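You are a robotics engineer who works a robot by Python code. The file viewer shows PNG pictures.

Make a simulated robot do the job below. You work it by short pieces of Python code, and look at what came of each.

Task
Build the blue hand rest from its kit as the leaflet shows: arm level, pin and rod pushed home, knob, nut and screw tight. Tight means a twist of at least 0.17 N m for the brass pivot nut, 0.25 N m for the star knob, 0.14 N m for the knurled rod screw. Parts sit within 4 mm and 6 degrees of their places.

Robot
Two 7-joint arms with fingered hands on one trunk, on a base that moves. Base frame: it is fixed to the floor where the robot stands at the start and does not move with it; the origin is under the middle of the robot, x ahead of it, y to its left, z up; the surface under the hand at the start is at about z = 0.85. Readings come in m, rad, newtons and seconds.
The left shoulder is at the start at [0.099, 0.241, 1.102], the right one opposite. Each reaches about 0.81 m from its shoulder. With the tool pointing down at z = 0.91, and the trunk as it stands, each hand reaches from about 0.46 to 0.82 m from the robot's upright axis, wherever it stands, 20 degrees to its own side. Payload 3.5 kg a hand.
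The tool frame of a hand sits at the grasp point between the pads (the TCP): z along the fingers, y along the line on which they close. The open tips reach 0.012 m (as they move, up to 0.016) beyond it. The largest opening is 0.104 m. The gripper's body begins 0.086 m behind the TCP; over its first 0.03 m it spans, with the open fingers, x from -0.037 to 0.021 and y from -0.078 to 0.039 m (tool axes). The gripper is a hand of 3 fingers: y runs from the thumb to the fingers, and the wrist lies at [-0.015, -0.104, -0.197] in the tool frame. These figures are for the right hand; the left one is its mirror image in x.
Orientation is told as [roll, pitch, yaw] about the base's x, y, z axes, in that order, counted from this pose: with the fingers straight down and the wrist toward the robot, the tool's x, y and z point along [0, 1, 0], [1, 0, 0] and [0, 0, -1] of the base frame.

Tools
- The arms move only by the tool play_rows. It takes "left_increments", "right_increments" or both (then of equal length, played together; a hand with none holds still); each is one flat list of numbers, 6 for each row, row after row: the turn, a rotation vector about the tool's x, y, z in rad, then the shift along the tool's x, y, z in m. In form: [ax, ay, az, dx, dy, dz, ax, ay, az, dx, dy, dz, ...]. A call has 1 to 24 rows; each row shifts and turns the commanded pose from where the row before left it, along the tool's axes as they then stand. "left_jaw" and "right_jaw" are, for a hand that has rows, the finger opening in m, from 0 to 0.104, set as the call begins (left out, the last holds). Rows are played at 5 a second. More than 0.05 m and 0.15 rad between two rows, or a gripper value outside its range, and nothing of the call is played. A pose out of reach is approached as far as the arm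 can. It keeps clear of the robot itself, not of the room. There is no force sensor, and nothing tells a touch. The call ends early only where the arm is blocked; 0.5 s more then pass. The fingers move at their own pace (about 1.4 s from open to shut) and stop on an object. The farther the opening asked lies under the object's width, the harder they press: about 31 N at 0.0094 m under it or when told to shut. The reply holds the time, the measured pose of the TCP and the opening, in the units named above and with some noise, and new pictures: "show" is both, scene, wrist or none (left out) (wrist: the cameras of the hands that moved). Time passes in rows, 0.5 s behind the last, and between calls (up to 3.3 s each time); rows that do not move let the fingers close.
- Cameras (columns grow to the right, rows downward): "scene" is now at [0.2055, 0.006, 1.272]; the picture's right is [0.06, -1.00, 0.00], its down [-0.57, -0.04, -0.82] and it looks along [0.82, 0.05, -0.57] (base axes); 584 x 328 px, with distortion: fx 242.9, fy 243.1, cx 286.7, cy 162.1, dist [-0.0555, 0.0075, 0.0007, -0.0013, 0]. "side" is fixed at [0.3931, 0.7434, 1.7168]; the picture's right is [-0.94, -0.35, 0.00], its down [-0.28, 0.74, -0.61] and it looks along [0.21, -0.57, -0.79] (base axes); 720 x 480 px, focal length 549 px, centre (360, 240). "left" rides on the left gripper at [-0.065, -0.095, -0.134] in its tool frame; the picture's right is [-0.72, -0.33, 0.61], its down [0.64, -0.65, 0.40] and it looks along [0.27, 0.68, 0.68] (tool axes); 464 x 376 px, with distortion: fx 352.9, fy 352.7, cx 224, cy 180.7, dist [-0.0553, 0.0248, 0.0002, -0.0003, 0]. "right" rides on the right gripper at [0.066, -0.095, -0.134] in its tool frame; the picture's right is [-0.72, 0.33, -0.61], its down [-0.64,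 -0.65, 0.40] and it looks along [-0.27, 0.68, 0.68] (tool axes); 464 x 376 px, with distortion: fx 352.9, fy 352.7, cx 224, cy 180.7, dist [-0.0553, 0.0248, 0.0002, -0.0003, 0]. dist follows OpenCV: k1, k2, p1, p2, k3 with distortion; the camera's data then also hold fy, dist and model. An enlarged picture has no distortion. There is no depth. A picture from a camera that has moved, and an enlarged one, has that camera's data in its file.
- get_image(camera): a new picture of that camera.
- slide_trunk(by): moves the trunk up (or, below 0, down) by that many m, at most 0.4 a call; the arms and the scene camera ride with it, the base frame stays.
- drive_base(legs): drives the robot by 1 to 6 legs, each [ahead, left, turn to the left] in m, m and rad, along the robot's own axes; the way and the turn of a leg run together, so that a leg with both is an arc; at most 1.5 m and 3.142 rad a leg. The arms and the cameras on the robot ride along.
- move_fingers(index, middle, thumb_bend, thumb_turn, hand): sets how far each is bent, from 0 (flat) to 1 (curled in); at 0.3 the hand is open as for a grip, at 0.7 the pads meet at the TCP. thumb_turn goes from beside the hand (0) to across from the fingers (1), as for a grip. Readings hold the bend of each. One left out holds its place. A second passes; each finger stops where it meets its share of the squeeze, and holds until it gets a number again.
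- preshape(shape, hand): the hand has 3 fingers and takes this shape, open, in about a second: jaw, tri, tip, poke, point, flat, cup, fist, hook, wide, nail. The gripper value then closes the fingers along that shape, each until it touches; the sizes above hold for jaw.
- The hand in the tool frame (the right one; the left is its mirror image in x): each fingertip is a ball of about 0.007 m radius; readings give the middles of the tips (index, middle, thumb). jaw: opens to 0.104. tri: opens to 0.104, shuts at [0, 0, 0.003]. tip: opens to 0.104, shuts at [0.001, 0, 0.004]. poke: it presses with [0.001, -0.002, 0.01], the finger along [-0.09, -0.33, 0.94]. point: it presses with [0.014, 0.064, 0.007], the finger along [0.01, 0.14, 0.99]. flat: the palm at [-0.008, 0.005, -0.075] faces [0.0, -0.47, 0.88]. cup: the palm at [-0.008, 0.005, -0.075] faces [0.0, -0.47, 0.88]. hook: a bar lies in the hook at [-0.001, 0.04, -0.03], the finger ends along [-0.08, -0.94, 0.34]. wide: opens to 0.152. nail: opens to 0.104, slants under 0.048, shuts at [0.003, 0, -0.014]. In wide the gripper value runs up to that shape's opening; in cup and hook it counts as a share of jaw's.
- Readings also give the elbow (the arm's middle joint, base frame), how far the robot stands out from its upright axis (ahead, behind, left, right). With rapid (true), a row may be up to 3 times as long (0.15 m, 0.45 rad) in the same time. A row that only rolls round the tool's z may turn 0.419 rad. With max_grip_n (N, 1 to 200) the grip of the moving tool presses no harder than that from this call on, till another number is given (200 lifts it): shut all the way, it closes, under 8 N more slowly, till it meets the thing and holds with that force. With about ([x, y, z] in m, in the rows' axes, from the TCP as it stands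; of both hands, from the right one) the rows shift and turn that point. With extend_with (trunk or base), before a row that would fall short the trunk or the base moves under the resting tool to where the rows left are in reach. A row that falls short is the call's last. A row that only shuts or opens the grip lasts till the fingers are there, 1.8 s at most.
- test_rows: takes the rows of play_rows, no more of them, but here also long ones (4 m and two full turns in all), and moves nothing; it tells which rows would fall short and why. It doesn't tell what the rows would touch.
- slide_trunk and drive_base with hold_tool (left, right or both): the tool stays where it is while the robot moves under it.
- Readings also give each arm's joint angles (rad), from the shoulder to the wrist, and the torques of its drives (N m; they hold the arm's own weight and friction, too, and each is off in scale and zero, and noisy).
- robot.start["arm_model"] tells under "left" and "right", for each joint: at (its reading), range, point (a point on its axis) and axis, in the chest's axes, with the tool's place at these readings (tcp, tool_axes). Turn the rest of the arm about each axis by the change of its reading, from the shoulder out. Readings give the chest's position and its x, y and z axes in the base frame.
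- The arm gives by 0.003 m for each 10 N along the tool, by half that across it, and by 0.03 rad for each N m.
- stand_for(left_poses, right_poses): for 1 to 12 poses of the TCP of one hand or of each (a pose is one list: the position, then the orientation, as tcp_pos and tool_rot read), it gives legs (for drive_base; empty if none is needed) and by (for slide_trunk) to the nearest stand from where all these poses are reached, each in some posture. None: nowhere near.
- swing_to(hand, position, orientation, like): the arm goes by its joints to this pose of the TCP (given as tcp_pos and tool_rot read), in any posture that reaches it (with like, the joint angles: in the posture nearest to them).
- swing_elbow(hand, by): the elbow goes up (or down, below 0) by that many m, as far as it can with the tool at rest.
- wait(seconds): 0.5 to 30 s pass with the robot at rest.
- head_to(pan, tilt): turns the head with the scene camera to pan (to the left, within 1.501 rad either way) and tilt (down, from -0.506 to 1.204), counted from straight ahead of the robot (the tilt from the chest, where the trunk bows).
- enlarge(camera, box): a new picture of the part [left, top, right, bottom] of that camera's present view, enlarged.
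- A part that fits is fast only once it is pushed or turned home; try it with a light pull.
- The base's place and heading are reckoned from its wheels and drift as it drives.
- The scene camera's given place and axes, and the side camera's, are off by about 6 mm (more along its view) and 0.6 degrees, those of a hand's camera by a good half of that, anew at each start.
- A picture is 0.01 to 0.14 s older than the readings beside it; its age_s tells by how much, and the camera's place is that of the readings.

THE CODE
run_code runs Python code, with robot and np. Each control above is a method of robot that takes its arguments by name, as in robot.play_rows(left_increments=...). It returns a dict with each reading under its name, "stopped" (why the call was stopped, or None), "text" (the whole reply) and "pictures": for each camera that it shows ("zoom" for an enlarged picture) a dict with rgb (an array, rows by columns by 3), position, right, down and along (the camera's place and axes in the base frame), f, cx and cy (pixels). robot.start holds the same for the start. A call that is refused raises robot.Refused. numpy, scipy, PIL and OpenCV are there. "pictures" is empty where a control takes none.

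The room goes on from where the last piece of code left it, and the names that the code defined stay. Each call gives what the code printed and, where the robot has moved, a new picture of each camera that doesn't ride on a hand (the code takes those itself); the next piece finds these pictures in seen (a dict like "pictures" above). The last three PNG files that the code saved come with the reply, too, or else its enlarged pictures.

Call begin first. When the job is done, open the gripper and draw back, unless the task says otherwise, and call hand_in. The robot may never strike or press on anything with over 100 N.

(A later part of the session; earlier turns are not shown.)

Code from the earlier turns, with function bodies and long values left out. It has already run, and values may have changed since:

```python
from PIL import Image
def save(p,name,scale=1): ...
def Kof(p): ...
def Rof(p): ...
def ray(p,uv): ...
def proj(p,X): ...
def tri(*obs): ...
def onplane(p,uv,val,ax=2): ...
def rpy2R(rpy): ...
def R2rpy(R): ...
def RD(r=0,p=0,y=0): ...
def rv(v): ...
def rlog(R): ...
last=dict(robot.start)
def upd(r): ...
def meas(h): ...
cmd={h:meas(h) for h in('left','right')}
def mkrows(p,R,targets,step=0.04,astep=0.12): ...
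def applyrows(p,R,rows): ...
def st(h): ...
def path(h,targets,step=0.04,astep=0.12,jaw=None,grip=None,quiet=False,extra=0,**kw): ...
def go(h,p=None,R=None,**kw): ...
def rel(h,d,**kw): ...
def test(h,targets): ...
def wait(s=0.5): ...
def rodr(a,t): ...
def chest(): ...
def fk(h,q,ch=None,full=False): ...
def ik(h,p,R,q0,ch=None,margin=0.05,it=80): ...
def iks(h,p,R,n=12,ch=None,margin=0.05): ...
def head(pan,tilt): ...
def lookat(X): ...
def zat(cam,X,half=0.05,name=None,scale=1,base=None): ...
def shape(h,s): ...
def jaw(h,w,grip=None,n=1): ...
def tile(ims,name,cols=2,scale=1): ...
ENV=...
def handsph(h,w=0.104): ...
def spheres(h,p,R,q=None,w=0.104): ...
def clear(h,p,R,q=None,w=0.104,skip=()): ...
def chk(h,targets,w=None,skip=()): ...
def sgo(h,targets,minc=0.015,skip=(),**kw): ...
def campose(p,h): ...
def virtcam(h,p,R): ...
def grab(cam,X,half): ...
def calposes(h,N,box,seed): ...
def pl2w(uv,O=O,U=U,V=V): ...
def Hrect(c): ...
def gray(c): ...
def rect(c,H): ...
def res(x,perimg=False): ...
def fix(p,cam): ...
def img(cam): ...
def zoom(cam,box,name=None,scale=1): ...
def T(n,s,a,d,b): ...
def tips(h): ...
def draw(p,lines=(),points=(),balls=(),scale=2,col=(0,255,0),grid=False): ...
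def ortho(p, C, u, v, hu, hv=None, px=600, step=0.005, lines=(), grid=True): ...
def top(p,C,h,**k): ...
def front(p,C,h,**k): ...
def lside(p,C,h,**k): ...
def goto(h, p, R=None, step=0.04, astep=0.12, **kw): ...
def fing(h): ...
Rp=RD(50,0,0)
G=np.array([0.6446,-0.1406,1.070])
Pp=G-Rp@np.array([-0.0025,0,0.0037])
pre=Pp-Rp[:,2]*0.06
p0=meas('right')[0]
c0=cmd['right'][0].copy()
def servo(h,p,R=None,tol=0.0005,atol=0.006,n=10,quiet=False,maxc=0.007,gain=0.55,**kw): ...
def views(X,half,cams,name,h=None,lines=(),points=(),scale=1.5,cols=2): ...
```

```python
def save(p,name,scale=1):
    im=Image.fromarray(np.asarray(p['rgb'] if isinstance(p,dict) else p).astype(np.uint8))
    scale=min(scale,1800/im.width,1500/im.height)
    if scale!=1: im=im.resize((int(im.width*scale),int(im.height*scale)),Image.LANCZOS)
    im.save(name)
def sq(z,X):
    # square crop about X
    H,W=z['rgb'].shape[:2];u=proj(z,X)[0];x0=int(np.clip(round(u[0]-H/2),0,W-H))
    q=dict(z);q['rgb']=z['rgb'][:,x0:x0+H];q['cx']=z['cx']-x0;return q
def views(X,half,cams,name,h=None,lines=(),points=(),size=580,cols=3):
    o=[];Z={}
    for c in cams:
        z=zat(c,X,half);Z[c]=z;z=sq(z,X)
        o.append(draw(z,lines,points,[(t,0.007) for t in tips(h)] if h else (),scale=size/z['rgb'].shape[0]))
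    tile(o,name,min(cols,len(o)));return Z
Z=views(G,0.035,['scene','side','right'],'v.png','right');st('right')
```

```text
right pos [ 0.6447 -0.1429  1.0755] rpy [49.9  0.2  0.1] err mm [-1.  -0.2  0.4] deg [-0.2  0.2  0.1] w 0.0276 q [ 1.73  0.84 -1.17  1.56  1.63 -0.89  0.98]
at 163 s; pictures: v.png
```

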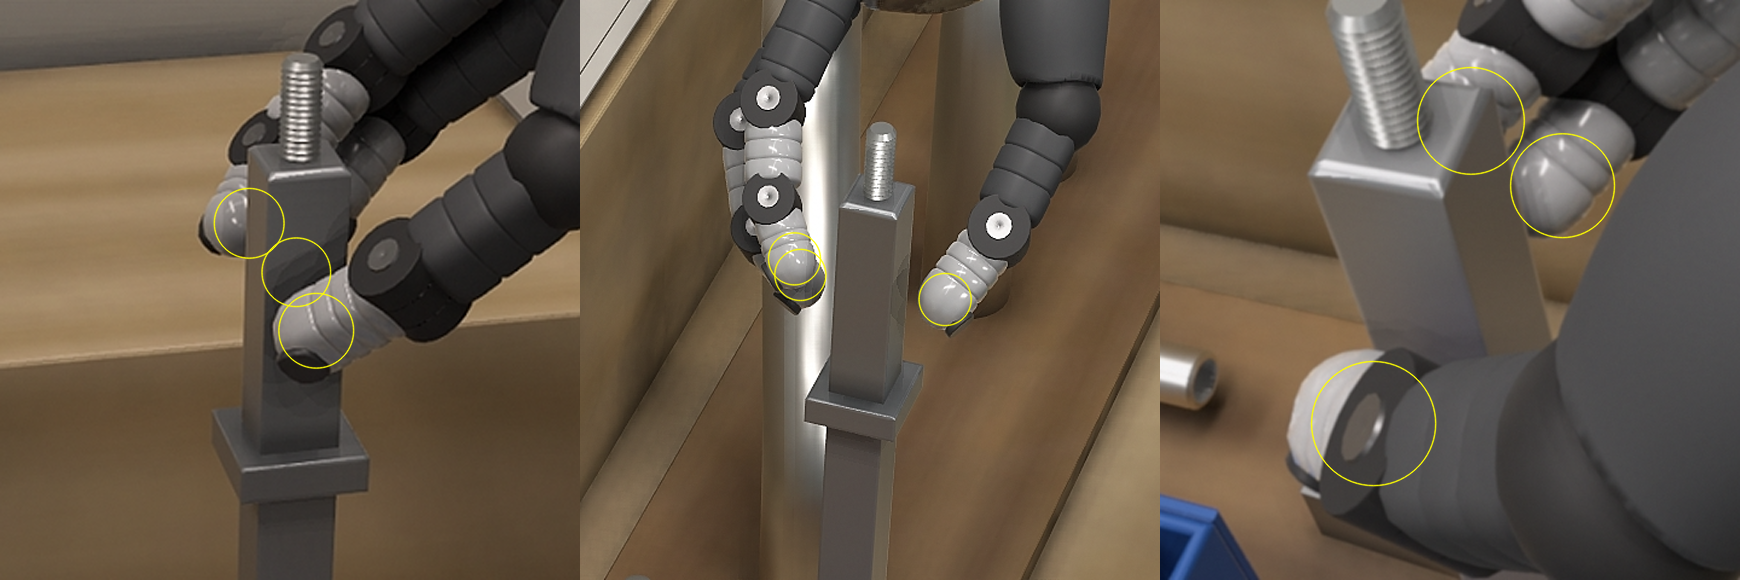

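```python
jaw('right',0.0);wait(0.5);fing('right');st('right');print(last['right_joint torques'])
rel('right',[0,0,0.01],step=0.005);fing('right');print(last['right_joint torques'])
rel('right',[0,0,0.055],step=0.008);fing('right');print(last['right_joint torques'])
wait(0.5)
Z=views(G+[0,0,0.065],0.035,['scene','side','right'],'v.png','right')
Z=views([0.6446,-0.1406,0.92],0.035,['scene','side'],'w.png')
```

```text
right w 0.0094 tips [  6.4  11.3   3.8  -9.8  12.    4.8  -0.1 -12.8   2.7] bend [0.67, 0.66, 0.66, 1.0]
right pos [ 0.6447 -0.1428  1.0751] rpy [49.9  0.2  0.1] err mm [-1.  -0.1 -0. ] deg [-0.2  0.2  0.1] w 0.0094 q [ 1.73  0.84 -1.18  1.56  1.63 -0.89  0.99]
[15.11, 0.62, 6.5, 1.48, 0.22, 0.97, 0.12]
right pos [ 0.6462 -0.1408  1.0857] rpy [49.9  0.3  0.1] err mm [0.5 1.9 0.6] deg [-0.2  0.3  0.1] w 0.0093 q [ 1.74  0.83 -1.17  1.54  1.63 -0.92  0.99]
right w 0.0093 tips [  6.4  11.3   3.8  -9.8  12.    4.8  -0.1 -12.8   2.7] bend [0.67, 0.66, 0.66, 1.0]
[17.62, 0.15, 8.6, 1.55, 0.41, 1.86, 0.28]
right pos [ 0.6447 -0.1413  1.1406] rpy [49.9  0.2  0.1] err mm [-1.   1.4  0.5] deg [-0.2  0.2  0.1] w 0.0088 q [ 1.88  0.79 -1.16  1.46  1.69 -1.02  0.99]
right w 0.0088 tips [  6.4  11.3   3.8  -9.8  12.    4.8  -0.1 -12.8   2.7] bend [0.67, 0.66, 0.66, 1.0]
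[16.83, -0.23, 8.25, 0.96, 0.48, 1.72, 0.2]
at 168 s; pictures: scene, side, v.png, w.png
```

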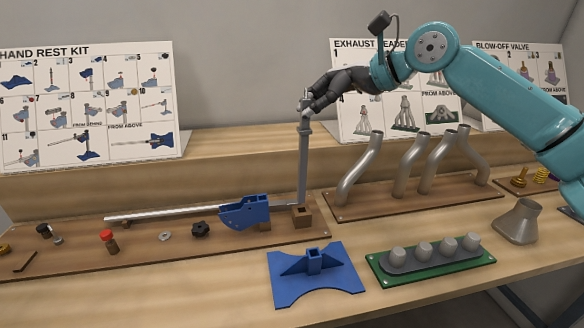

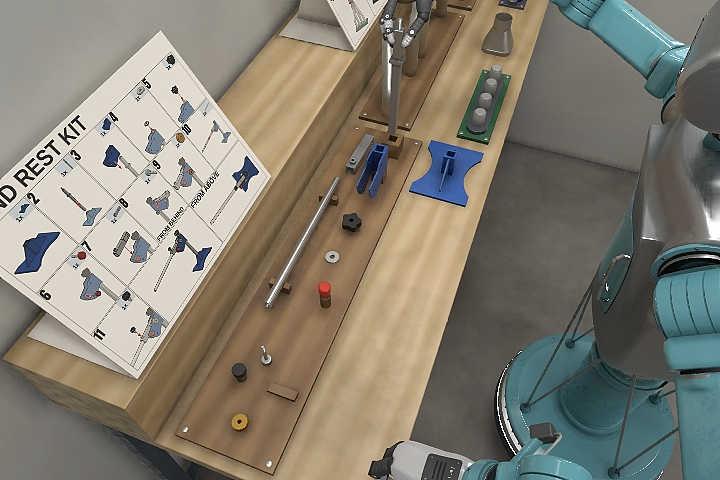

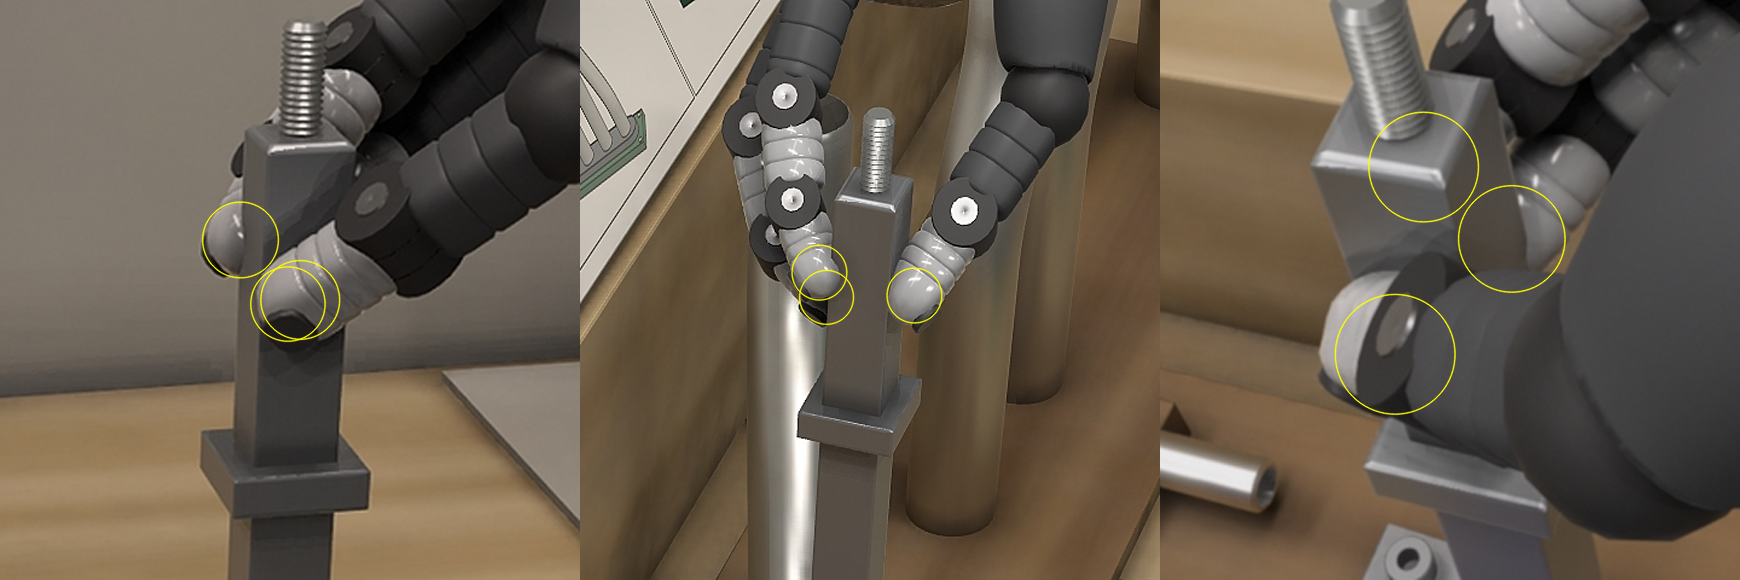

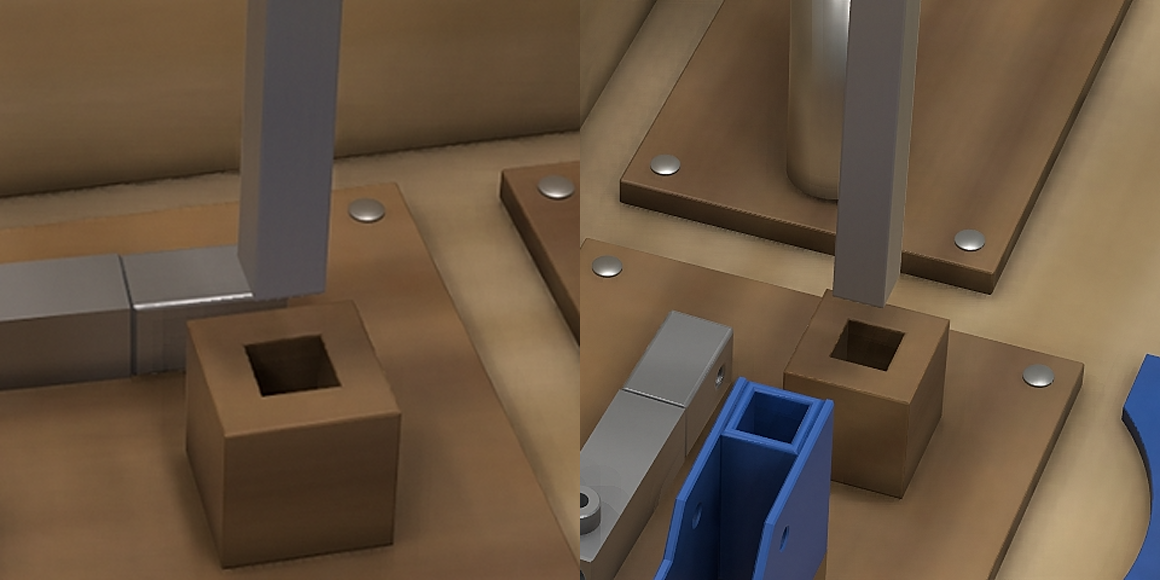

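```python
SK=np.array([0.5119,-0.1314,0.9075])
pm=meas('right')[0]
t=pm+[SK[0]-0.6446,SK[1]+0.1406,0]
go('right',t,step=0.015);servo('right',t+[0,0,-0.008],Rp,maxc=0.012)
wait(0.5)
def boxlines(C,R,h):
    c=np.array([[x,y,z] for x in(-1,1) for y in(-1,1) for z in(-1,1)])*np.array(h);c=c@R.T+C
    return [c[[0,1,3,2,0]],c[[4,5,7,6,4]],c[[0,4]],c[[1,5]],c[[2,6]],c[[3,7]]]
C=SK+[0,0,0.01]
zs=zat('scene',C,0.03);zd=zat('side',C,0.03)
o=[front(zs,C-[0.008,0,0],0.025),lside(zd,C+[0,0.008,0],0.025)]
C2=SK+[0,0,0.15];zs2=zat('scene',C2,0.03);zd2=zat('side',C2,0.03)
o+=[front(zs2,C2-[0.008,0,0],0.025),lside(zd2,C2+[0,0.008,0],0.025)]
tile(o,'v.png',2)
```

```text
right pos [ 0.5124 -0.1308  1.1394] rpy [49.9  0.2 -0.1] err mm [-0.1  0.9 -0.7] deg [-0.2  0.2 -0.1] w 0.0087 q [ 1.85  1.07 -1.09  2.06  1.6  -1.02  1.39]
right at [ 0.5128 -0.1314  1.132 ] off mm [ 0.3  0.3 -0.1] deg [ 0.02  0.06 -0.11] cmd off [-0.7 -0.4 -0.3] n 9
at 176 s; pictures: scene, side, v.png
```

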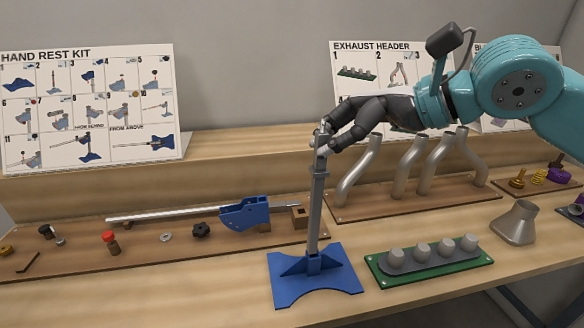

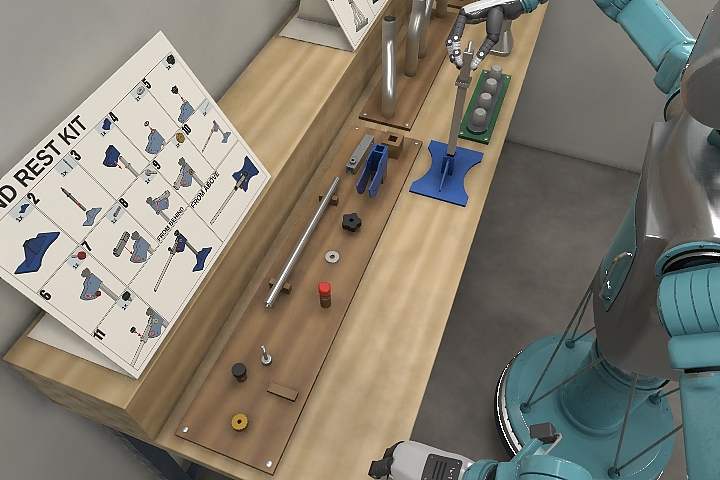

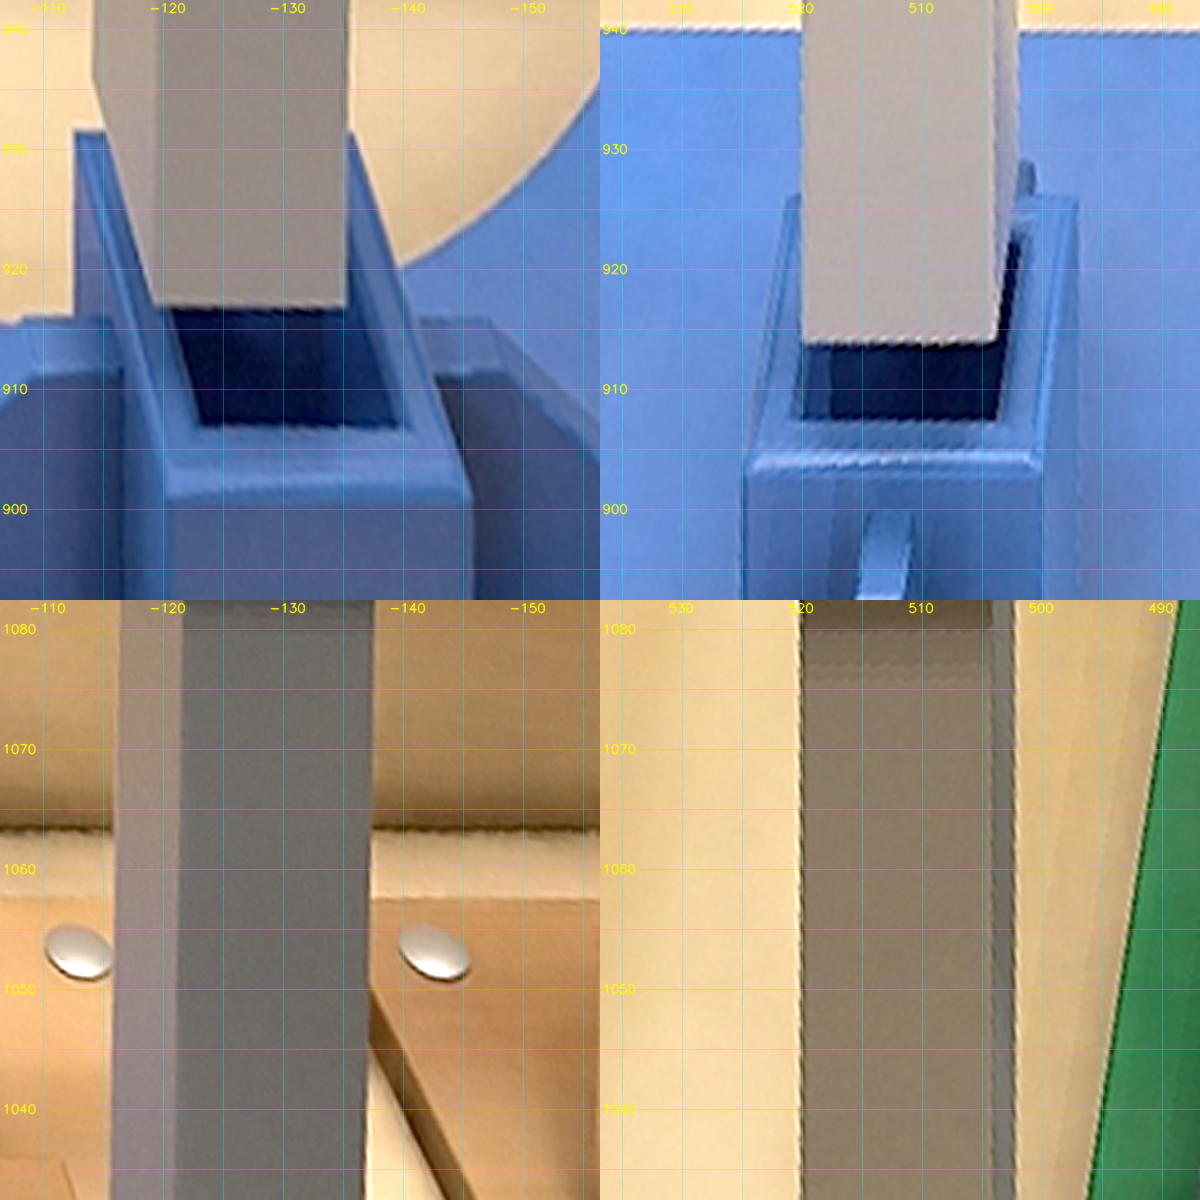

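```python
pm,Rm=meas('right')
Rn=rv(np.radians([-0.78,-0.2,0]))@Rm;t=pm+[0.0001,-0.0012,-0.006]
goto('right',t,Rn,atol=0.003)
wait(0.5)
def sockview():
    C=SK+[0,0,0.003]
    zs=zat('scene',C,0.03);zd=zat('side',C,0.03)
    tile([front(zs,C-[0.008,0,0],0.02),lside(zd,C+[0,0.008,0],0.02)],'v.png',2)
sockview()
```

```text
right at [ 0.5128 -0.1332  1.1267] off mm [-0.1 -0.5  0.7] deg [-0.08  0.43  0.11] cmd off [ 0.5 -1.2 -0.5] n 9
at 183 s; pictures: scene, side, v.png
```

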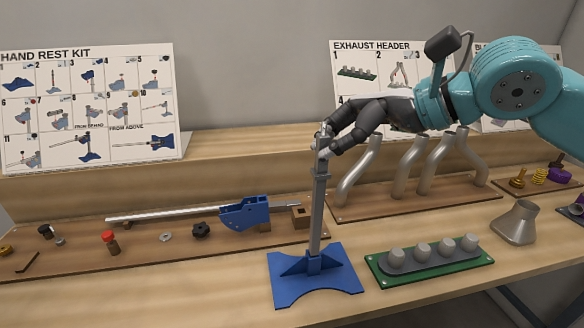

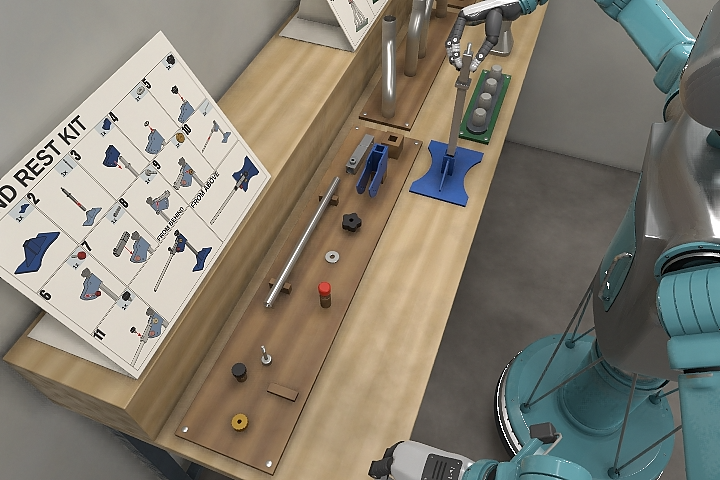

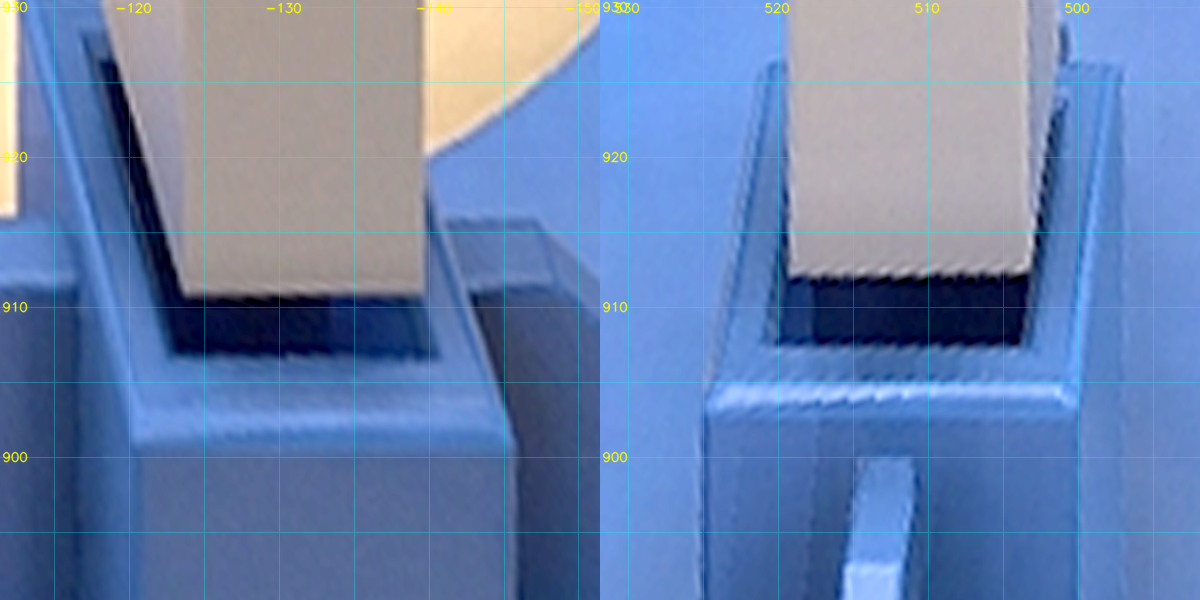

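```python
def totool(h,X): p,R=meas(h);return R.T@(np.array(X)-p)
def pt(h,b): p,R=meas(h);return p+R@b
def pservo(h,b,X,tol=0.0003,n=10,gain=0.55,wt=(1,1,1),quiet=False,maxc=0.005):
    c0=cmd[h][0].copy();e0=np.array(X)-pt(h,b);wt=np.array(wt)
    for i in range(n):
        e=(np.array(X)-pt(h,b))*wt
        if np.linalg.norm(e)<tol: break
        g=gain if np.linalg.norm(e)<0.002 else 0.85
        if np.linalg.norm(cmd[h][0]+g*e-c0-e0*wt)>maxc: print('pservo: too large');break
        rel(h,g*e,quiet=True,extra=1,step=0.01)
    if not quiet: print('point off mm',((pt(h,b)-X)*1000).round(2),'n',i)
bpost=totool('right',[0.5111,-0.1316,0.9112])
pservo('right',bpost,[0.512,-0.1316,0.9090],wt=(1,1,0.5))
for i in range(4):
    rel('right',[0,0,-0.0015],quiet=True,extra=1);print(pt('right',bpost),last['right_joint torques'])
sockview()
```

```text
point off mm [-0.9  0.  -0.2] n 9
[ 0.5118 -0.1319  0.9069] [12.61, 0.41, 7.56, -0.25, -0.21, 1.79, 0.29]
[ 0.5124 -0.1321  0.9058] [12.71, 0.38, 7.54, -0.43, -0.16, 1.75, 0.29]
[ 0.5125 -0.1317  0.9044] [12.71, 0.48, 7.58, -0.38, -0.23, 1.8, 0.28]
[ 0.5114 -0.1315  0.9029] [12.52, 0.45, 7.54, -0.32, -0.24, 1.8, 0.26]
at 191 s; pictures: scene, side, v.png
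```

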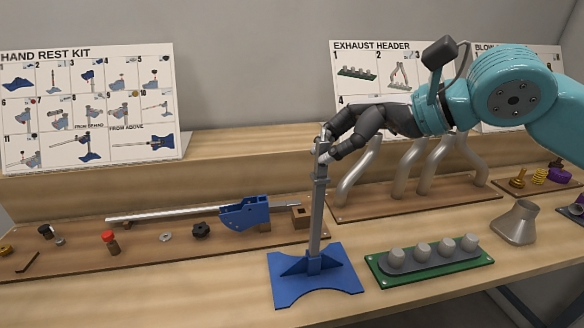

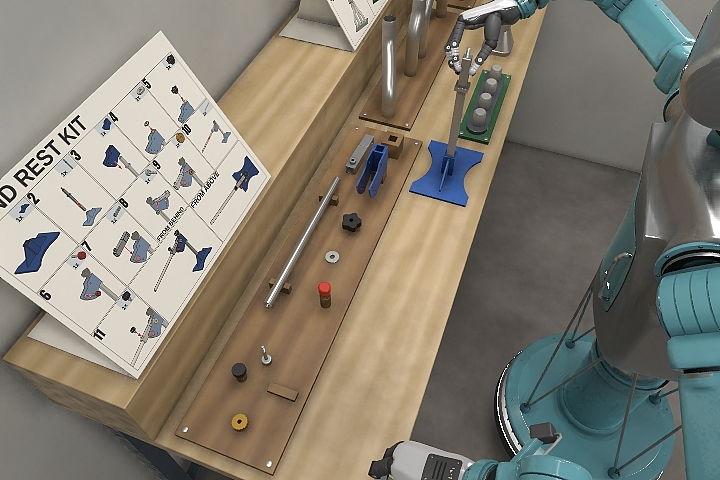

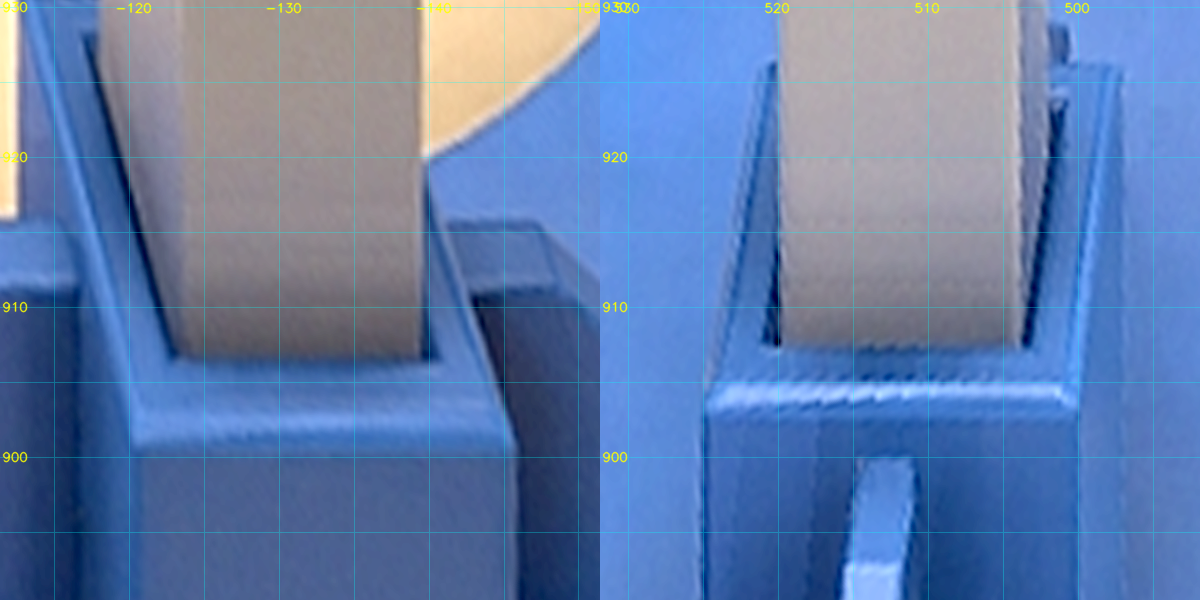

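```python
def tq(h): return np.array(last[h+'_joint torques'],float)
def force(h,t0,X=None):
    # force on the tool (base axes) from the change of the drive torques, taken as acting at X
    p,R,P,A=fk(h,last[h+'_joint angles'],full=True);X=p if X is None else X
    J=np.cross(A,X-P);W=1/np.array([0.8,0.8,0.5,0.5,0.15,0.12,0.1])
    return -np.linalg.lstsq(J*W[:,None],(tq(h)-t0)*W,rcond=None)[0]
def push(h,d,dist,step=0.002,fmax=10,b=None,t0=None,skipn=0):
    d=np.array(d,float);d/=np.linalg.norm(d);t0=tq(h) if t0 is None else t0;s=0
    while s<dist-1e-9:
        ds=min(step,dist-s);r=rel(h,d*ds,quiet=True,step=0.005);s+=ds
        F=force(h,t0);p=meas(h)[0] if b is None else pt(h,b)
        print('%.1f'%(s*1000),(p*1000).round(1),'lag',((meas(h)[0]-cmd[h][0])*1000).round(1),'F',F.round(1))
        if -F@d>fmax or r.get('stopped'): print('force limit');break
    return t0
t0=push('right',[0,0,-1],0.052,0.003,fmax=12,b=bpost)
```

```text
3.0 [ 511.5 -132.7  901. ] lag [-0.5  0.7  1. ] F [0.2 0.1 0.4]
6.0 [ 512.4 -132.8  898. ] lag [0.4 0.6 1. ] F [0.5 0.5 0.4]
9.0 [ 512.  -133.6  895.4] lag [ 0.  -0.2  1.4] F [0.2 0.3 0.6]
12.0 [ 511.1 -131.6  891.6] lag [-0.9  1.8  0.6] F [0.3 0.1 1.3]
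15.0 [ 512.5 -133.4  888.4] lag [ 0.5 -0.   0.4] F [0.6 0.4 0.9]
18.0 [ 511.1 -131.8  885.5] lag [-0.9  1.6  0.5] F [0.6 0.6 1.2]
21.0 [ 512.6 -132.   882.3] lag [0.6 1.4 0.3] F [0.5 0.6 1.6]
24.0 [ 510.8 -132.4  877.7] lag [-1.2  1.  -1.3] F [1.  1.1 1.4]
27.0 [ 511.8 -132.1  875.8] lag [-0.2  1.3 -0.2] F [0.7 0.9 1. ]
30.0 [ 511.5 -131.9  873.7] lag [-0.5  1.5  0.7] F [1.6 1.3 1. ]
33.0 [ 511.5 -132.2  869.2] lag [-0.5  1.2 -0.8] F [1.3 1.3 0.9]
36.0 [ 511.4 -132.4  866.9] lag [-0.6  1.  -0.1] F [0.7 0.6 1.5]
39.0 [ 511.4 -132.3  863.6] lag [-0.6  1.1 -0.4] F [0.7 1.6 1.4]
42.0 [ 512.6 -132.1  861.4] lag [0.2 1.3 0.4] F [1.8 2.6 2.1]
45.0 [ 510.1 -132.5  858.8] lag [-1.9  0.9  0.8] F [1.2 2.2 2. ]
48.0 [ 511.8 -132.1  856.6] lag [-0.6  1.3  1.6] F [2.4 3.1 3.7]
51.0 [ 512.4 -131.4  856.3] lag [-0.7  1.4  4.3] F [1.1 1.2 8.8]
52.0 [ 511.7 -130.9  855.9] lag [-1.8  1.5  4.9] F [ 1.4  1.5 10.9]
at 200 s; pictures: scene, side
```

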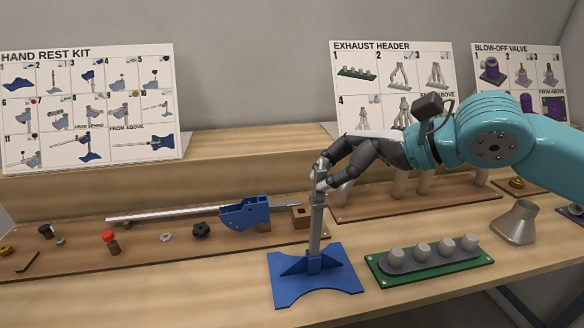

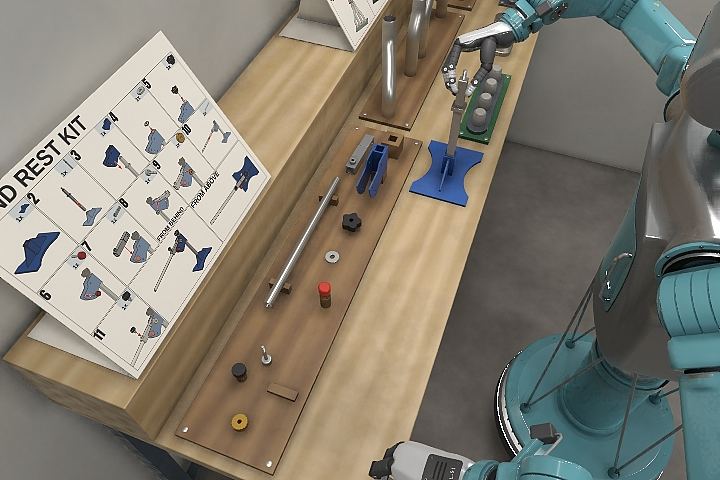

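```python
push('right',[0,0,-1],0.003,0.0015,fmax=20,b=bpost,t0=t0)
rel('right',[0,0,0.006],step=0.003)
jaw('right',0.06);wait(0.5)
rel('right',-Rp[:,2]*0.07,step=0.02)
wait(0.5)
C=np.array([0.512,-0.1315,1.08])
zs=zat('scene',C,0.06);zd=zat('side',C,0.06)
tile([front(zs,C-[0.008,0,0],0.025,hv=0.055,px=400),lside(zd,C+[0,0.008,0],0.025,hv=0.055,px=400)],'v.png',2)
```

```text
1.5 [ 512.3 -130.3  855.7] lag [-1.4  1.4  6.2] F [ 0.7  1.1 13. ]
3.0 [ 512.5 -130.4  855.5] lag [-1.7  1.3  7.5] F [ 1.1  1.4 15.8]
right pos [ 0.5124 -0.1334  1.0715] rpy [49.2  0.1  0. ] err mm [-1.3  1.2  2.1] deg [ 0.1 -0.   0.3] w 0.0087 q [ 1.72  1.15 -1.16  2.15  1.47 -0.88  1.39]
right pos [ 0.5126 -0.1866  1.1137] rpy [49.2  0.1  0. ] err mm [-1.1  1.6 -0.7] deg [0.1 0.  0.3] w 0.0585 q [ 1.76  1.24 -1.07  2.04  1.72 -0.98  1.16]
at 205 s; pictures: scene, side, v.png
```

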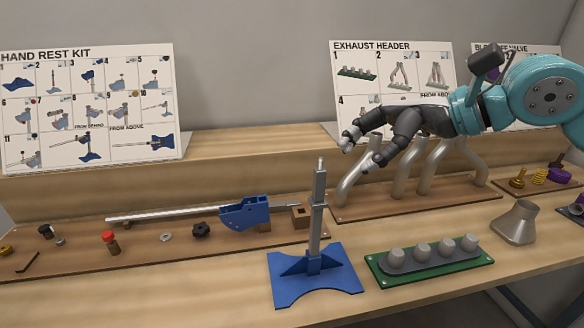

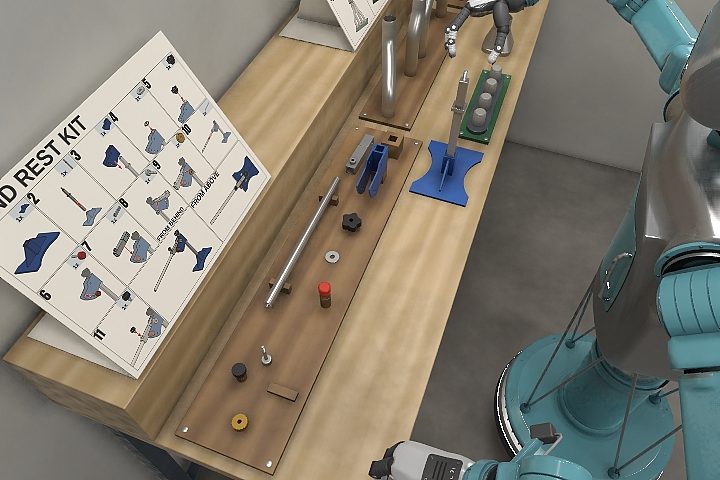

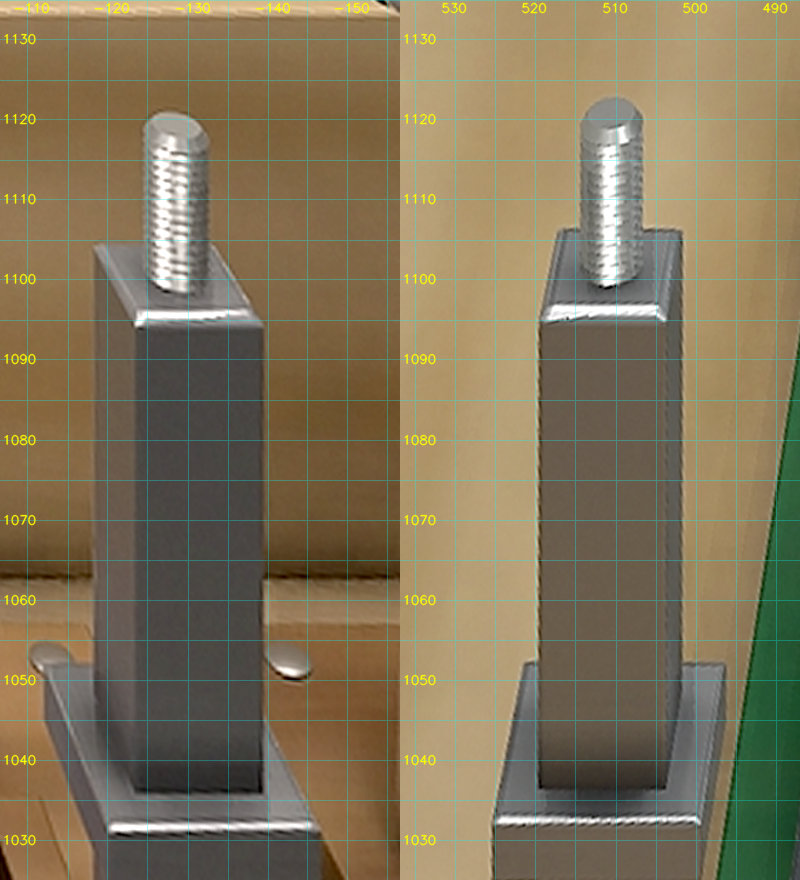

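```python
ENV['post']=([0.498,-0.145,0.85],[0.526,-0.118,1.118]);ENV['holder']=([0.625,-0.162,0.85],[0.665,-0.12,0.90])
Rh=RD(20,0,0);G=np.array([0.6447,-0.030,0.920]);Ph=G-Rh@np.array([-0.002,0,0.0037])
print(test('right',[(np.array([0.6,-0.15,1.2]),Rh),(Ph+[0,0,0.1],Rh),(Ph,Rh),(Ph+[0,0,0.245],Rh),(Ph+[-0.133,-0.082,0.245],Rh),(Ph+[-0.133,-0.082,0.145],Rh)]))
if sgo('right',[(np.array([0.62,-0.17,1.16]),Rh),(Ph+[0,0,0.14],Rh),(Ph+[0,0,0.06],Rh)]):
    jaw('right',0.05)
    print(chk('right',[(Ph,Rh)],skip=('head',)))
```

```text
every row is in reach
right fingertips at the last pose, as now bent (base frame): [[0.548, -0.103, 1.067], [0.548, -0.119, 1.061], [0.473, -0.109, 1.066]]
NOT MOVED (-0.011, 'post', 14) True every row is in reach
right fingertips at the last pose, as now bent (base frame): [[0.681, -0.021, 0.982], [0.681, -0.037, 0.976], [0.606, -0.027, 0.981]]
at 205 s; pictures: scene, side
```

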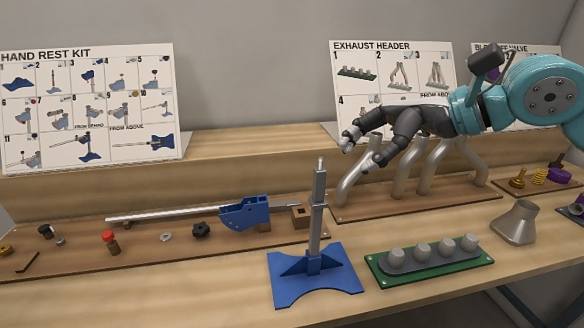

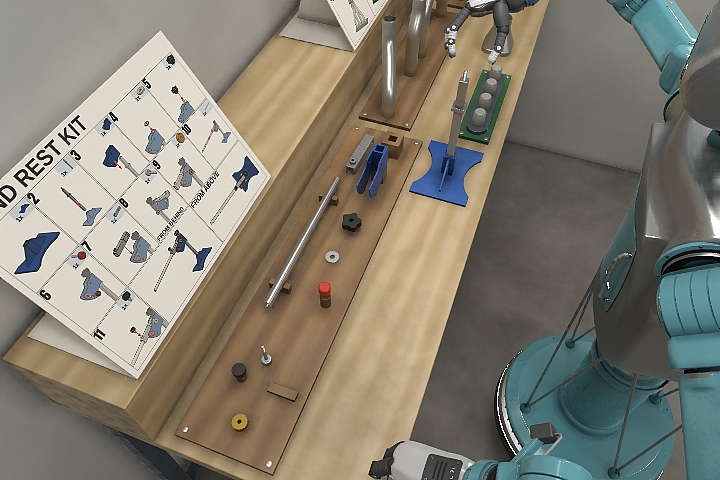

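```python
print(sgo('right',[([0.47,-0.30,1.12],RD(50,0,0))]))
Rh=RD(-25,0,0);G=np.array([0.6447,-0.028,0.920]);Ph=G-Rh@np.array([0.002,0,0.0037])
way=[(np.array([0.55,0.42,1.05]),RD(0,-10,0)),(np.array([0.62,0.15,1.08]),Rh),(Ph+[0,0,0.065],Rh)]
print(test('left',way+[(Ph,Rh),(Ph+[0,0,0.245],Rh),(Ph+[-0.133,-0.082,0.245],Rh),(Ph+[-0.133,-0.082,0.145],Rh)]))
jaw('left',0.05)
print(chk('left',way+[(Ph,Rh)],skip=('head',)))
if sgo('left',way): pass
head(0,0.5)
```

```text
right pos [ 0.468  -0.2985  1.1186] rpy [50.1 -0.3  0. ] err mm [-2.   1.5 -1.4] deg [ 0.1 -0.3  0. ] w 0.0585 q [ 1.66  1.57 -0.98  1.97  2.12 -1.01  0.72]
True
every row is in reach
left fingertips at the last pose, as now bent (base frame): [[0.528, -0.118, 1.07], [0.528, -0.103, 1.063], [0.493, -0.112, 1.068]]
((0.031, 'arm', 0), True)
left pos [ 0.6426 -0.0292  0.9899] rpy [-24.9  -0.1  -0.2] err mm [-2.1 -1.   0.7] deg [ 0.1 -0.1 -0.2] w 0.0486 q [ 2.18  0.26 -1.95  1.43  1.45 -0.76  1.47]
at 213 s; pictures: scene, side
```

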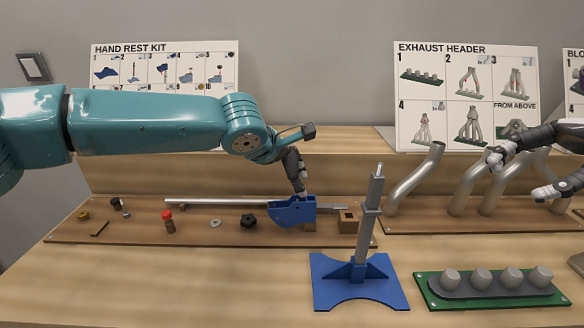

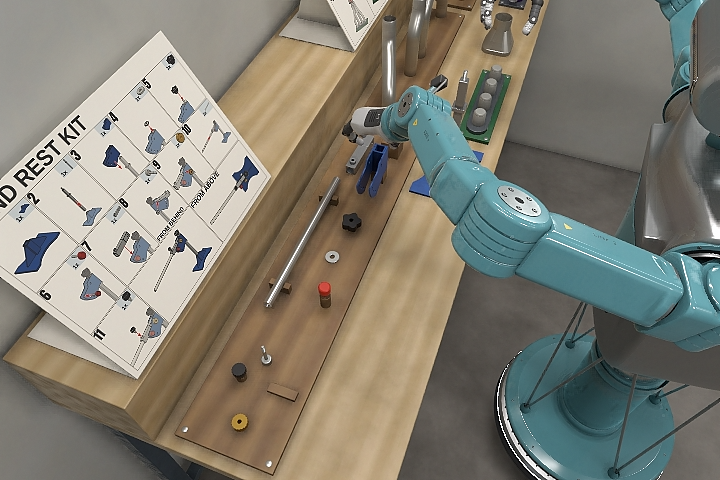

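```python
go('left',Ph,Rh,step=0.012);servo('left',Ph,Rh,tol=0.0007)
Z=views(G,0.045,['scene','side','left'],'v.png','left')
```

```text
left pos [ 0.6444 -0.0287  0.9248] rpy [-25.   -0.2  -0.2] err mm [-0.3 -0.5  0.6] deg [-0.  -0.2 -0.2] w 0.0486 q [ 2.08  0.26 -2.02  1.45  1.27 -0.67  1.61]
left at [ 0.6441 -0.0291  0.9237] off mm [-0.6  -0.85 -0.5 ] deg [-0.04  0.17 -0.23] cmd off [ 0.4  0.6 -2.1] n 9
at 220 s; pictures: scene, side, v.png
```

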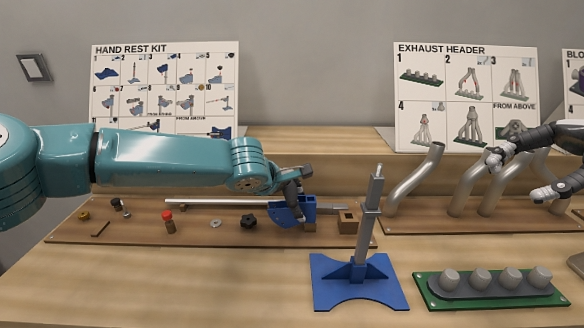

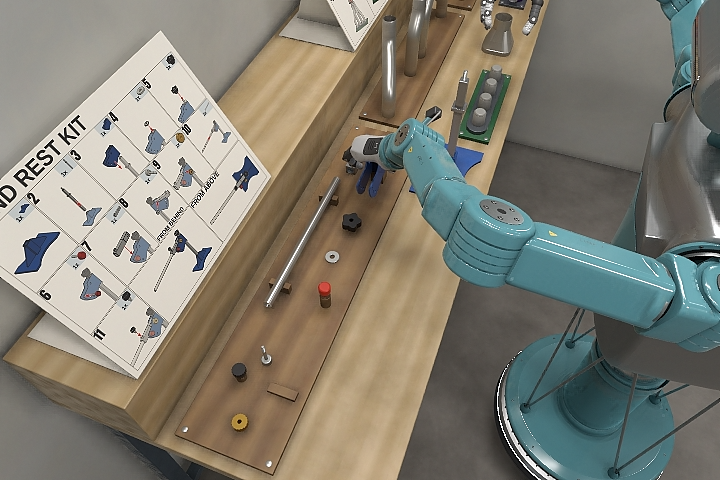

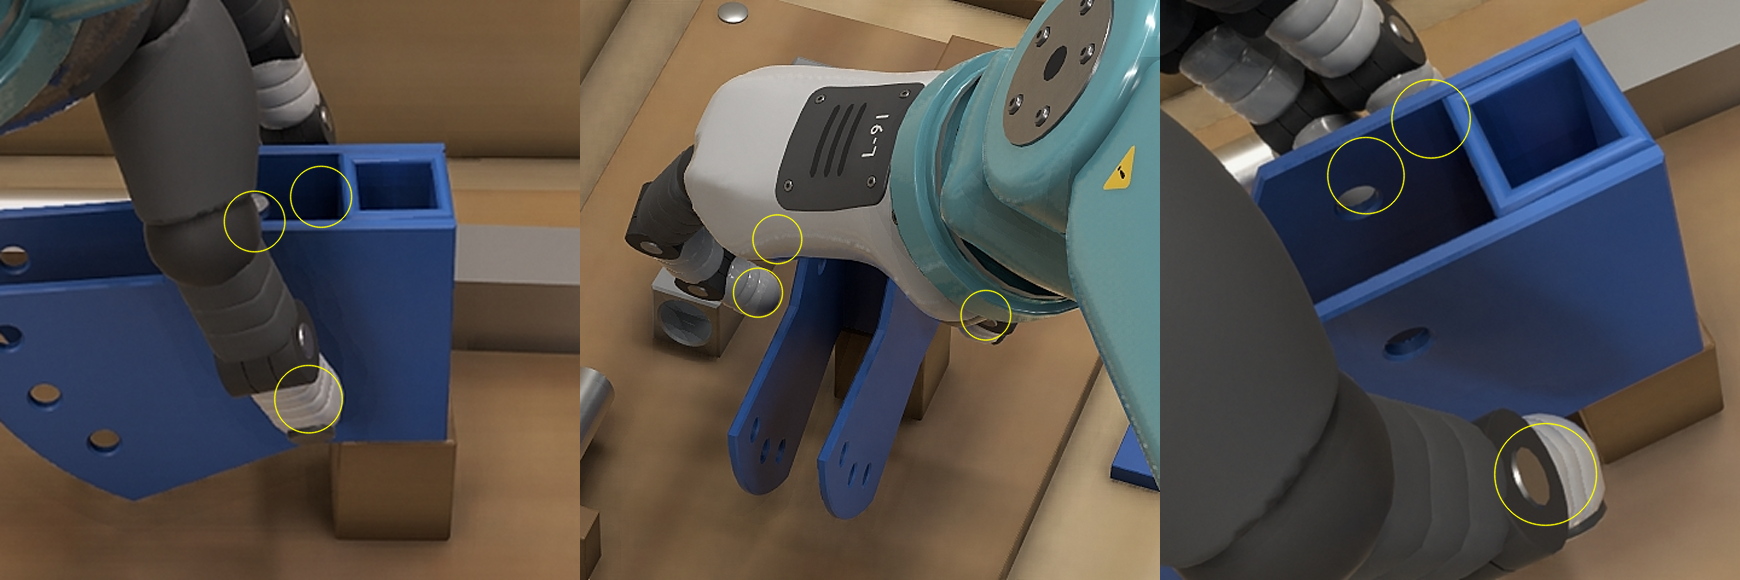

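```python
t0=tq('left');jaw('left',0.0);wait(0.5);fing('left');st('left')
push('left',[0,0,1],0.075,0.0075,fmax=15,t0=t0);fing('left')
wait(0.5)
Z=views(G+[0,0,0.05],0.06,['scene','left'],'v.png','left')
```

```text
left w 0.0202 tips [ -5.2  18.6   4.3  11.2  19.9   4.7   0.  -18.2   3. ] bend [0.61, 0.6, 0.62, 1.0]
left pos [ 0.6437 -0.0295  0.9237] rpy [-25.2   0.1   0.2] err mm [-1.4 -1.9  1.6] deg [-0.2  0.2  0.1] w 0.0202 q [ 2.07  0.25 -2.01  1.44  1.27 -0.68  1.61]
7.5 [644.2 -29.8 928.7] lag [-0.9 -2.2 -0.9] F [-1.5 -0.8 -4. ]
15.0 [642.8 -29.7 935.9] lag [-2.3 -2.1 -1.2] F [ 0.4 -3.  -6. ]
22.5 [644.7 -29.5 946.3] lag [-0.4 -1.9  1.7] F [ 1.2 -2.5 -5. ]
30.0 [644.5 -29.5 954.3] lag [-0.6 -1.9  2.2] F [ 0.5 -1.9 -5. ]
37.5 [642.2 -29.1 962.7] lag [-2.9 -1.5  3.1] F [-0.9 -0.  -3.3]
45.0 [643.8 -29.9 967.9] lag [-1.3 -2.3  0.8] F [-0.4 -0.1 -3.9]
52.5 [643.6 -30.1 977.3] lag [-1.5 -2.5  2.7] F [-0.2 -0.  -3.8]
60.0 [643.7 -28.3 983.1] lag [-1.4 -0.7  1. ] F [-0.1 -0.4 -4.3]
67.5 [645.1 -29.9 990.4] lag [ 0.  -2.3  0.8] F [-0.2 -0.2 -3.3]
75.0 [643.5 -28.5 998.5] lag [-1.6 -0.9  1.4] F [ 0.1 -0.1 -3.8]
left w 0.0197 tips [  0.7  18.1   4.   14.1  18.8   3.9   4.  -18.6   3.6] bend [0.61, 0.6, 0.62, 1.0]
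at 231 s; pictures: scene, side, v.png
```

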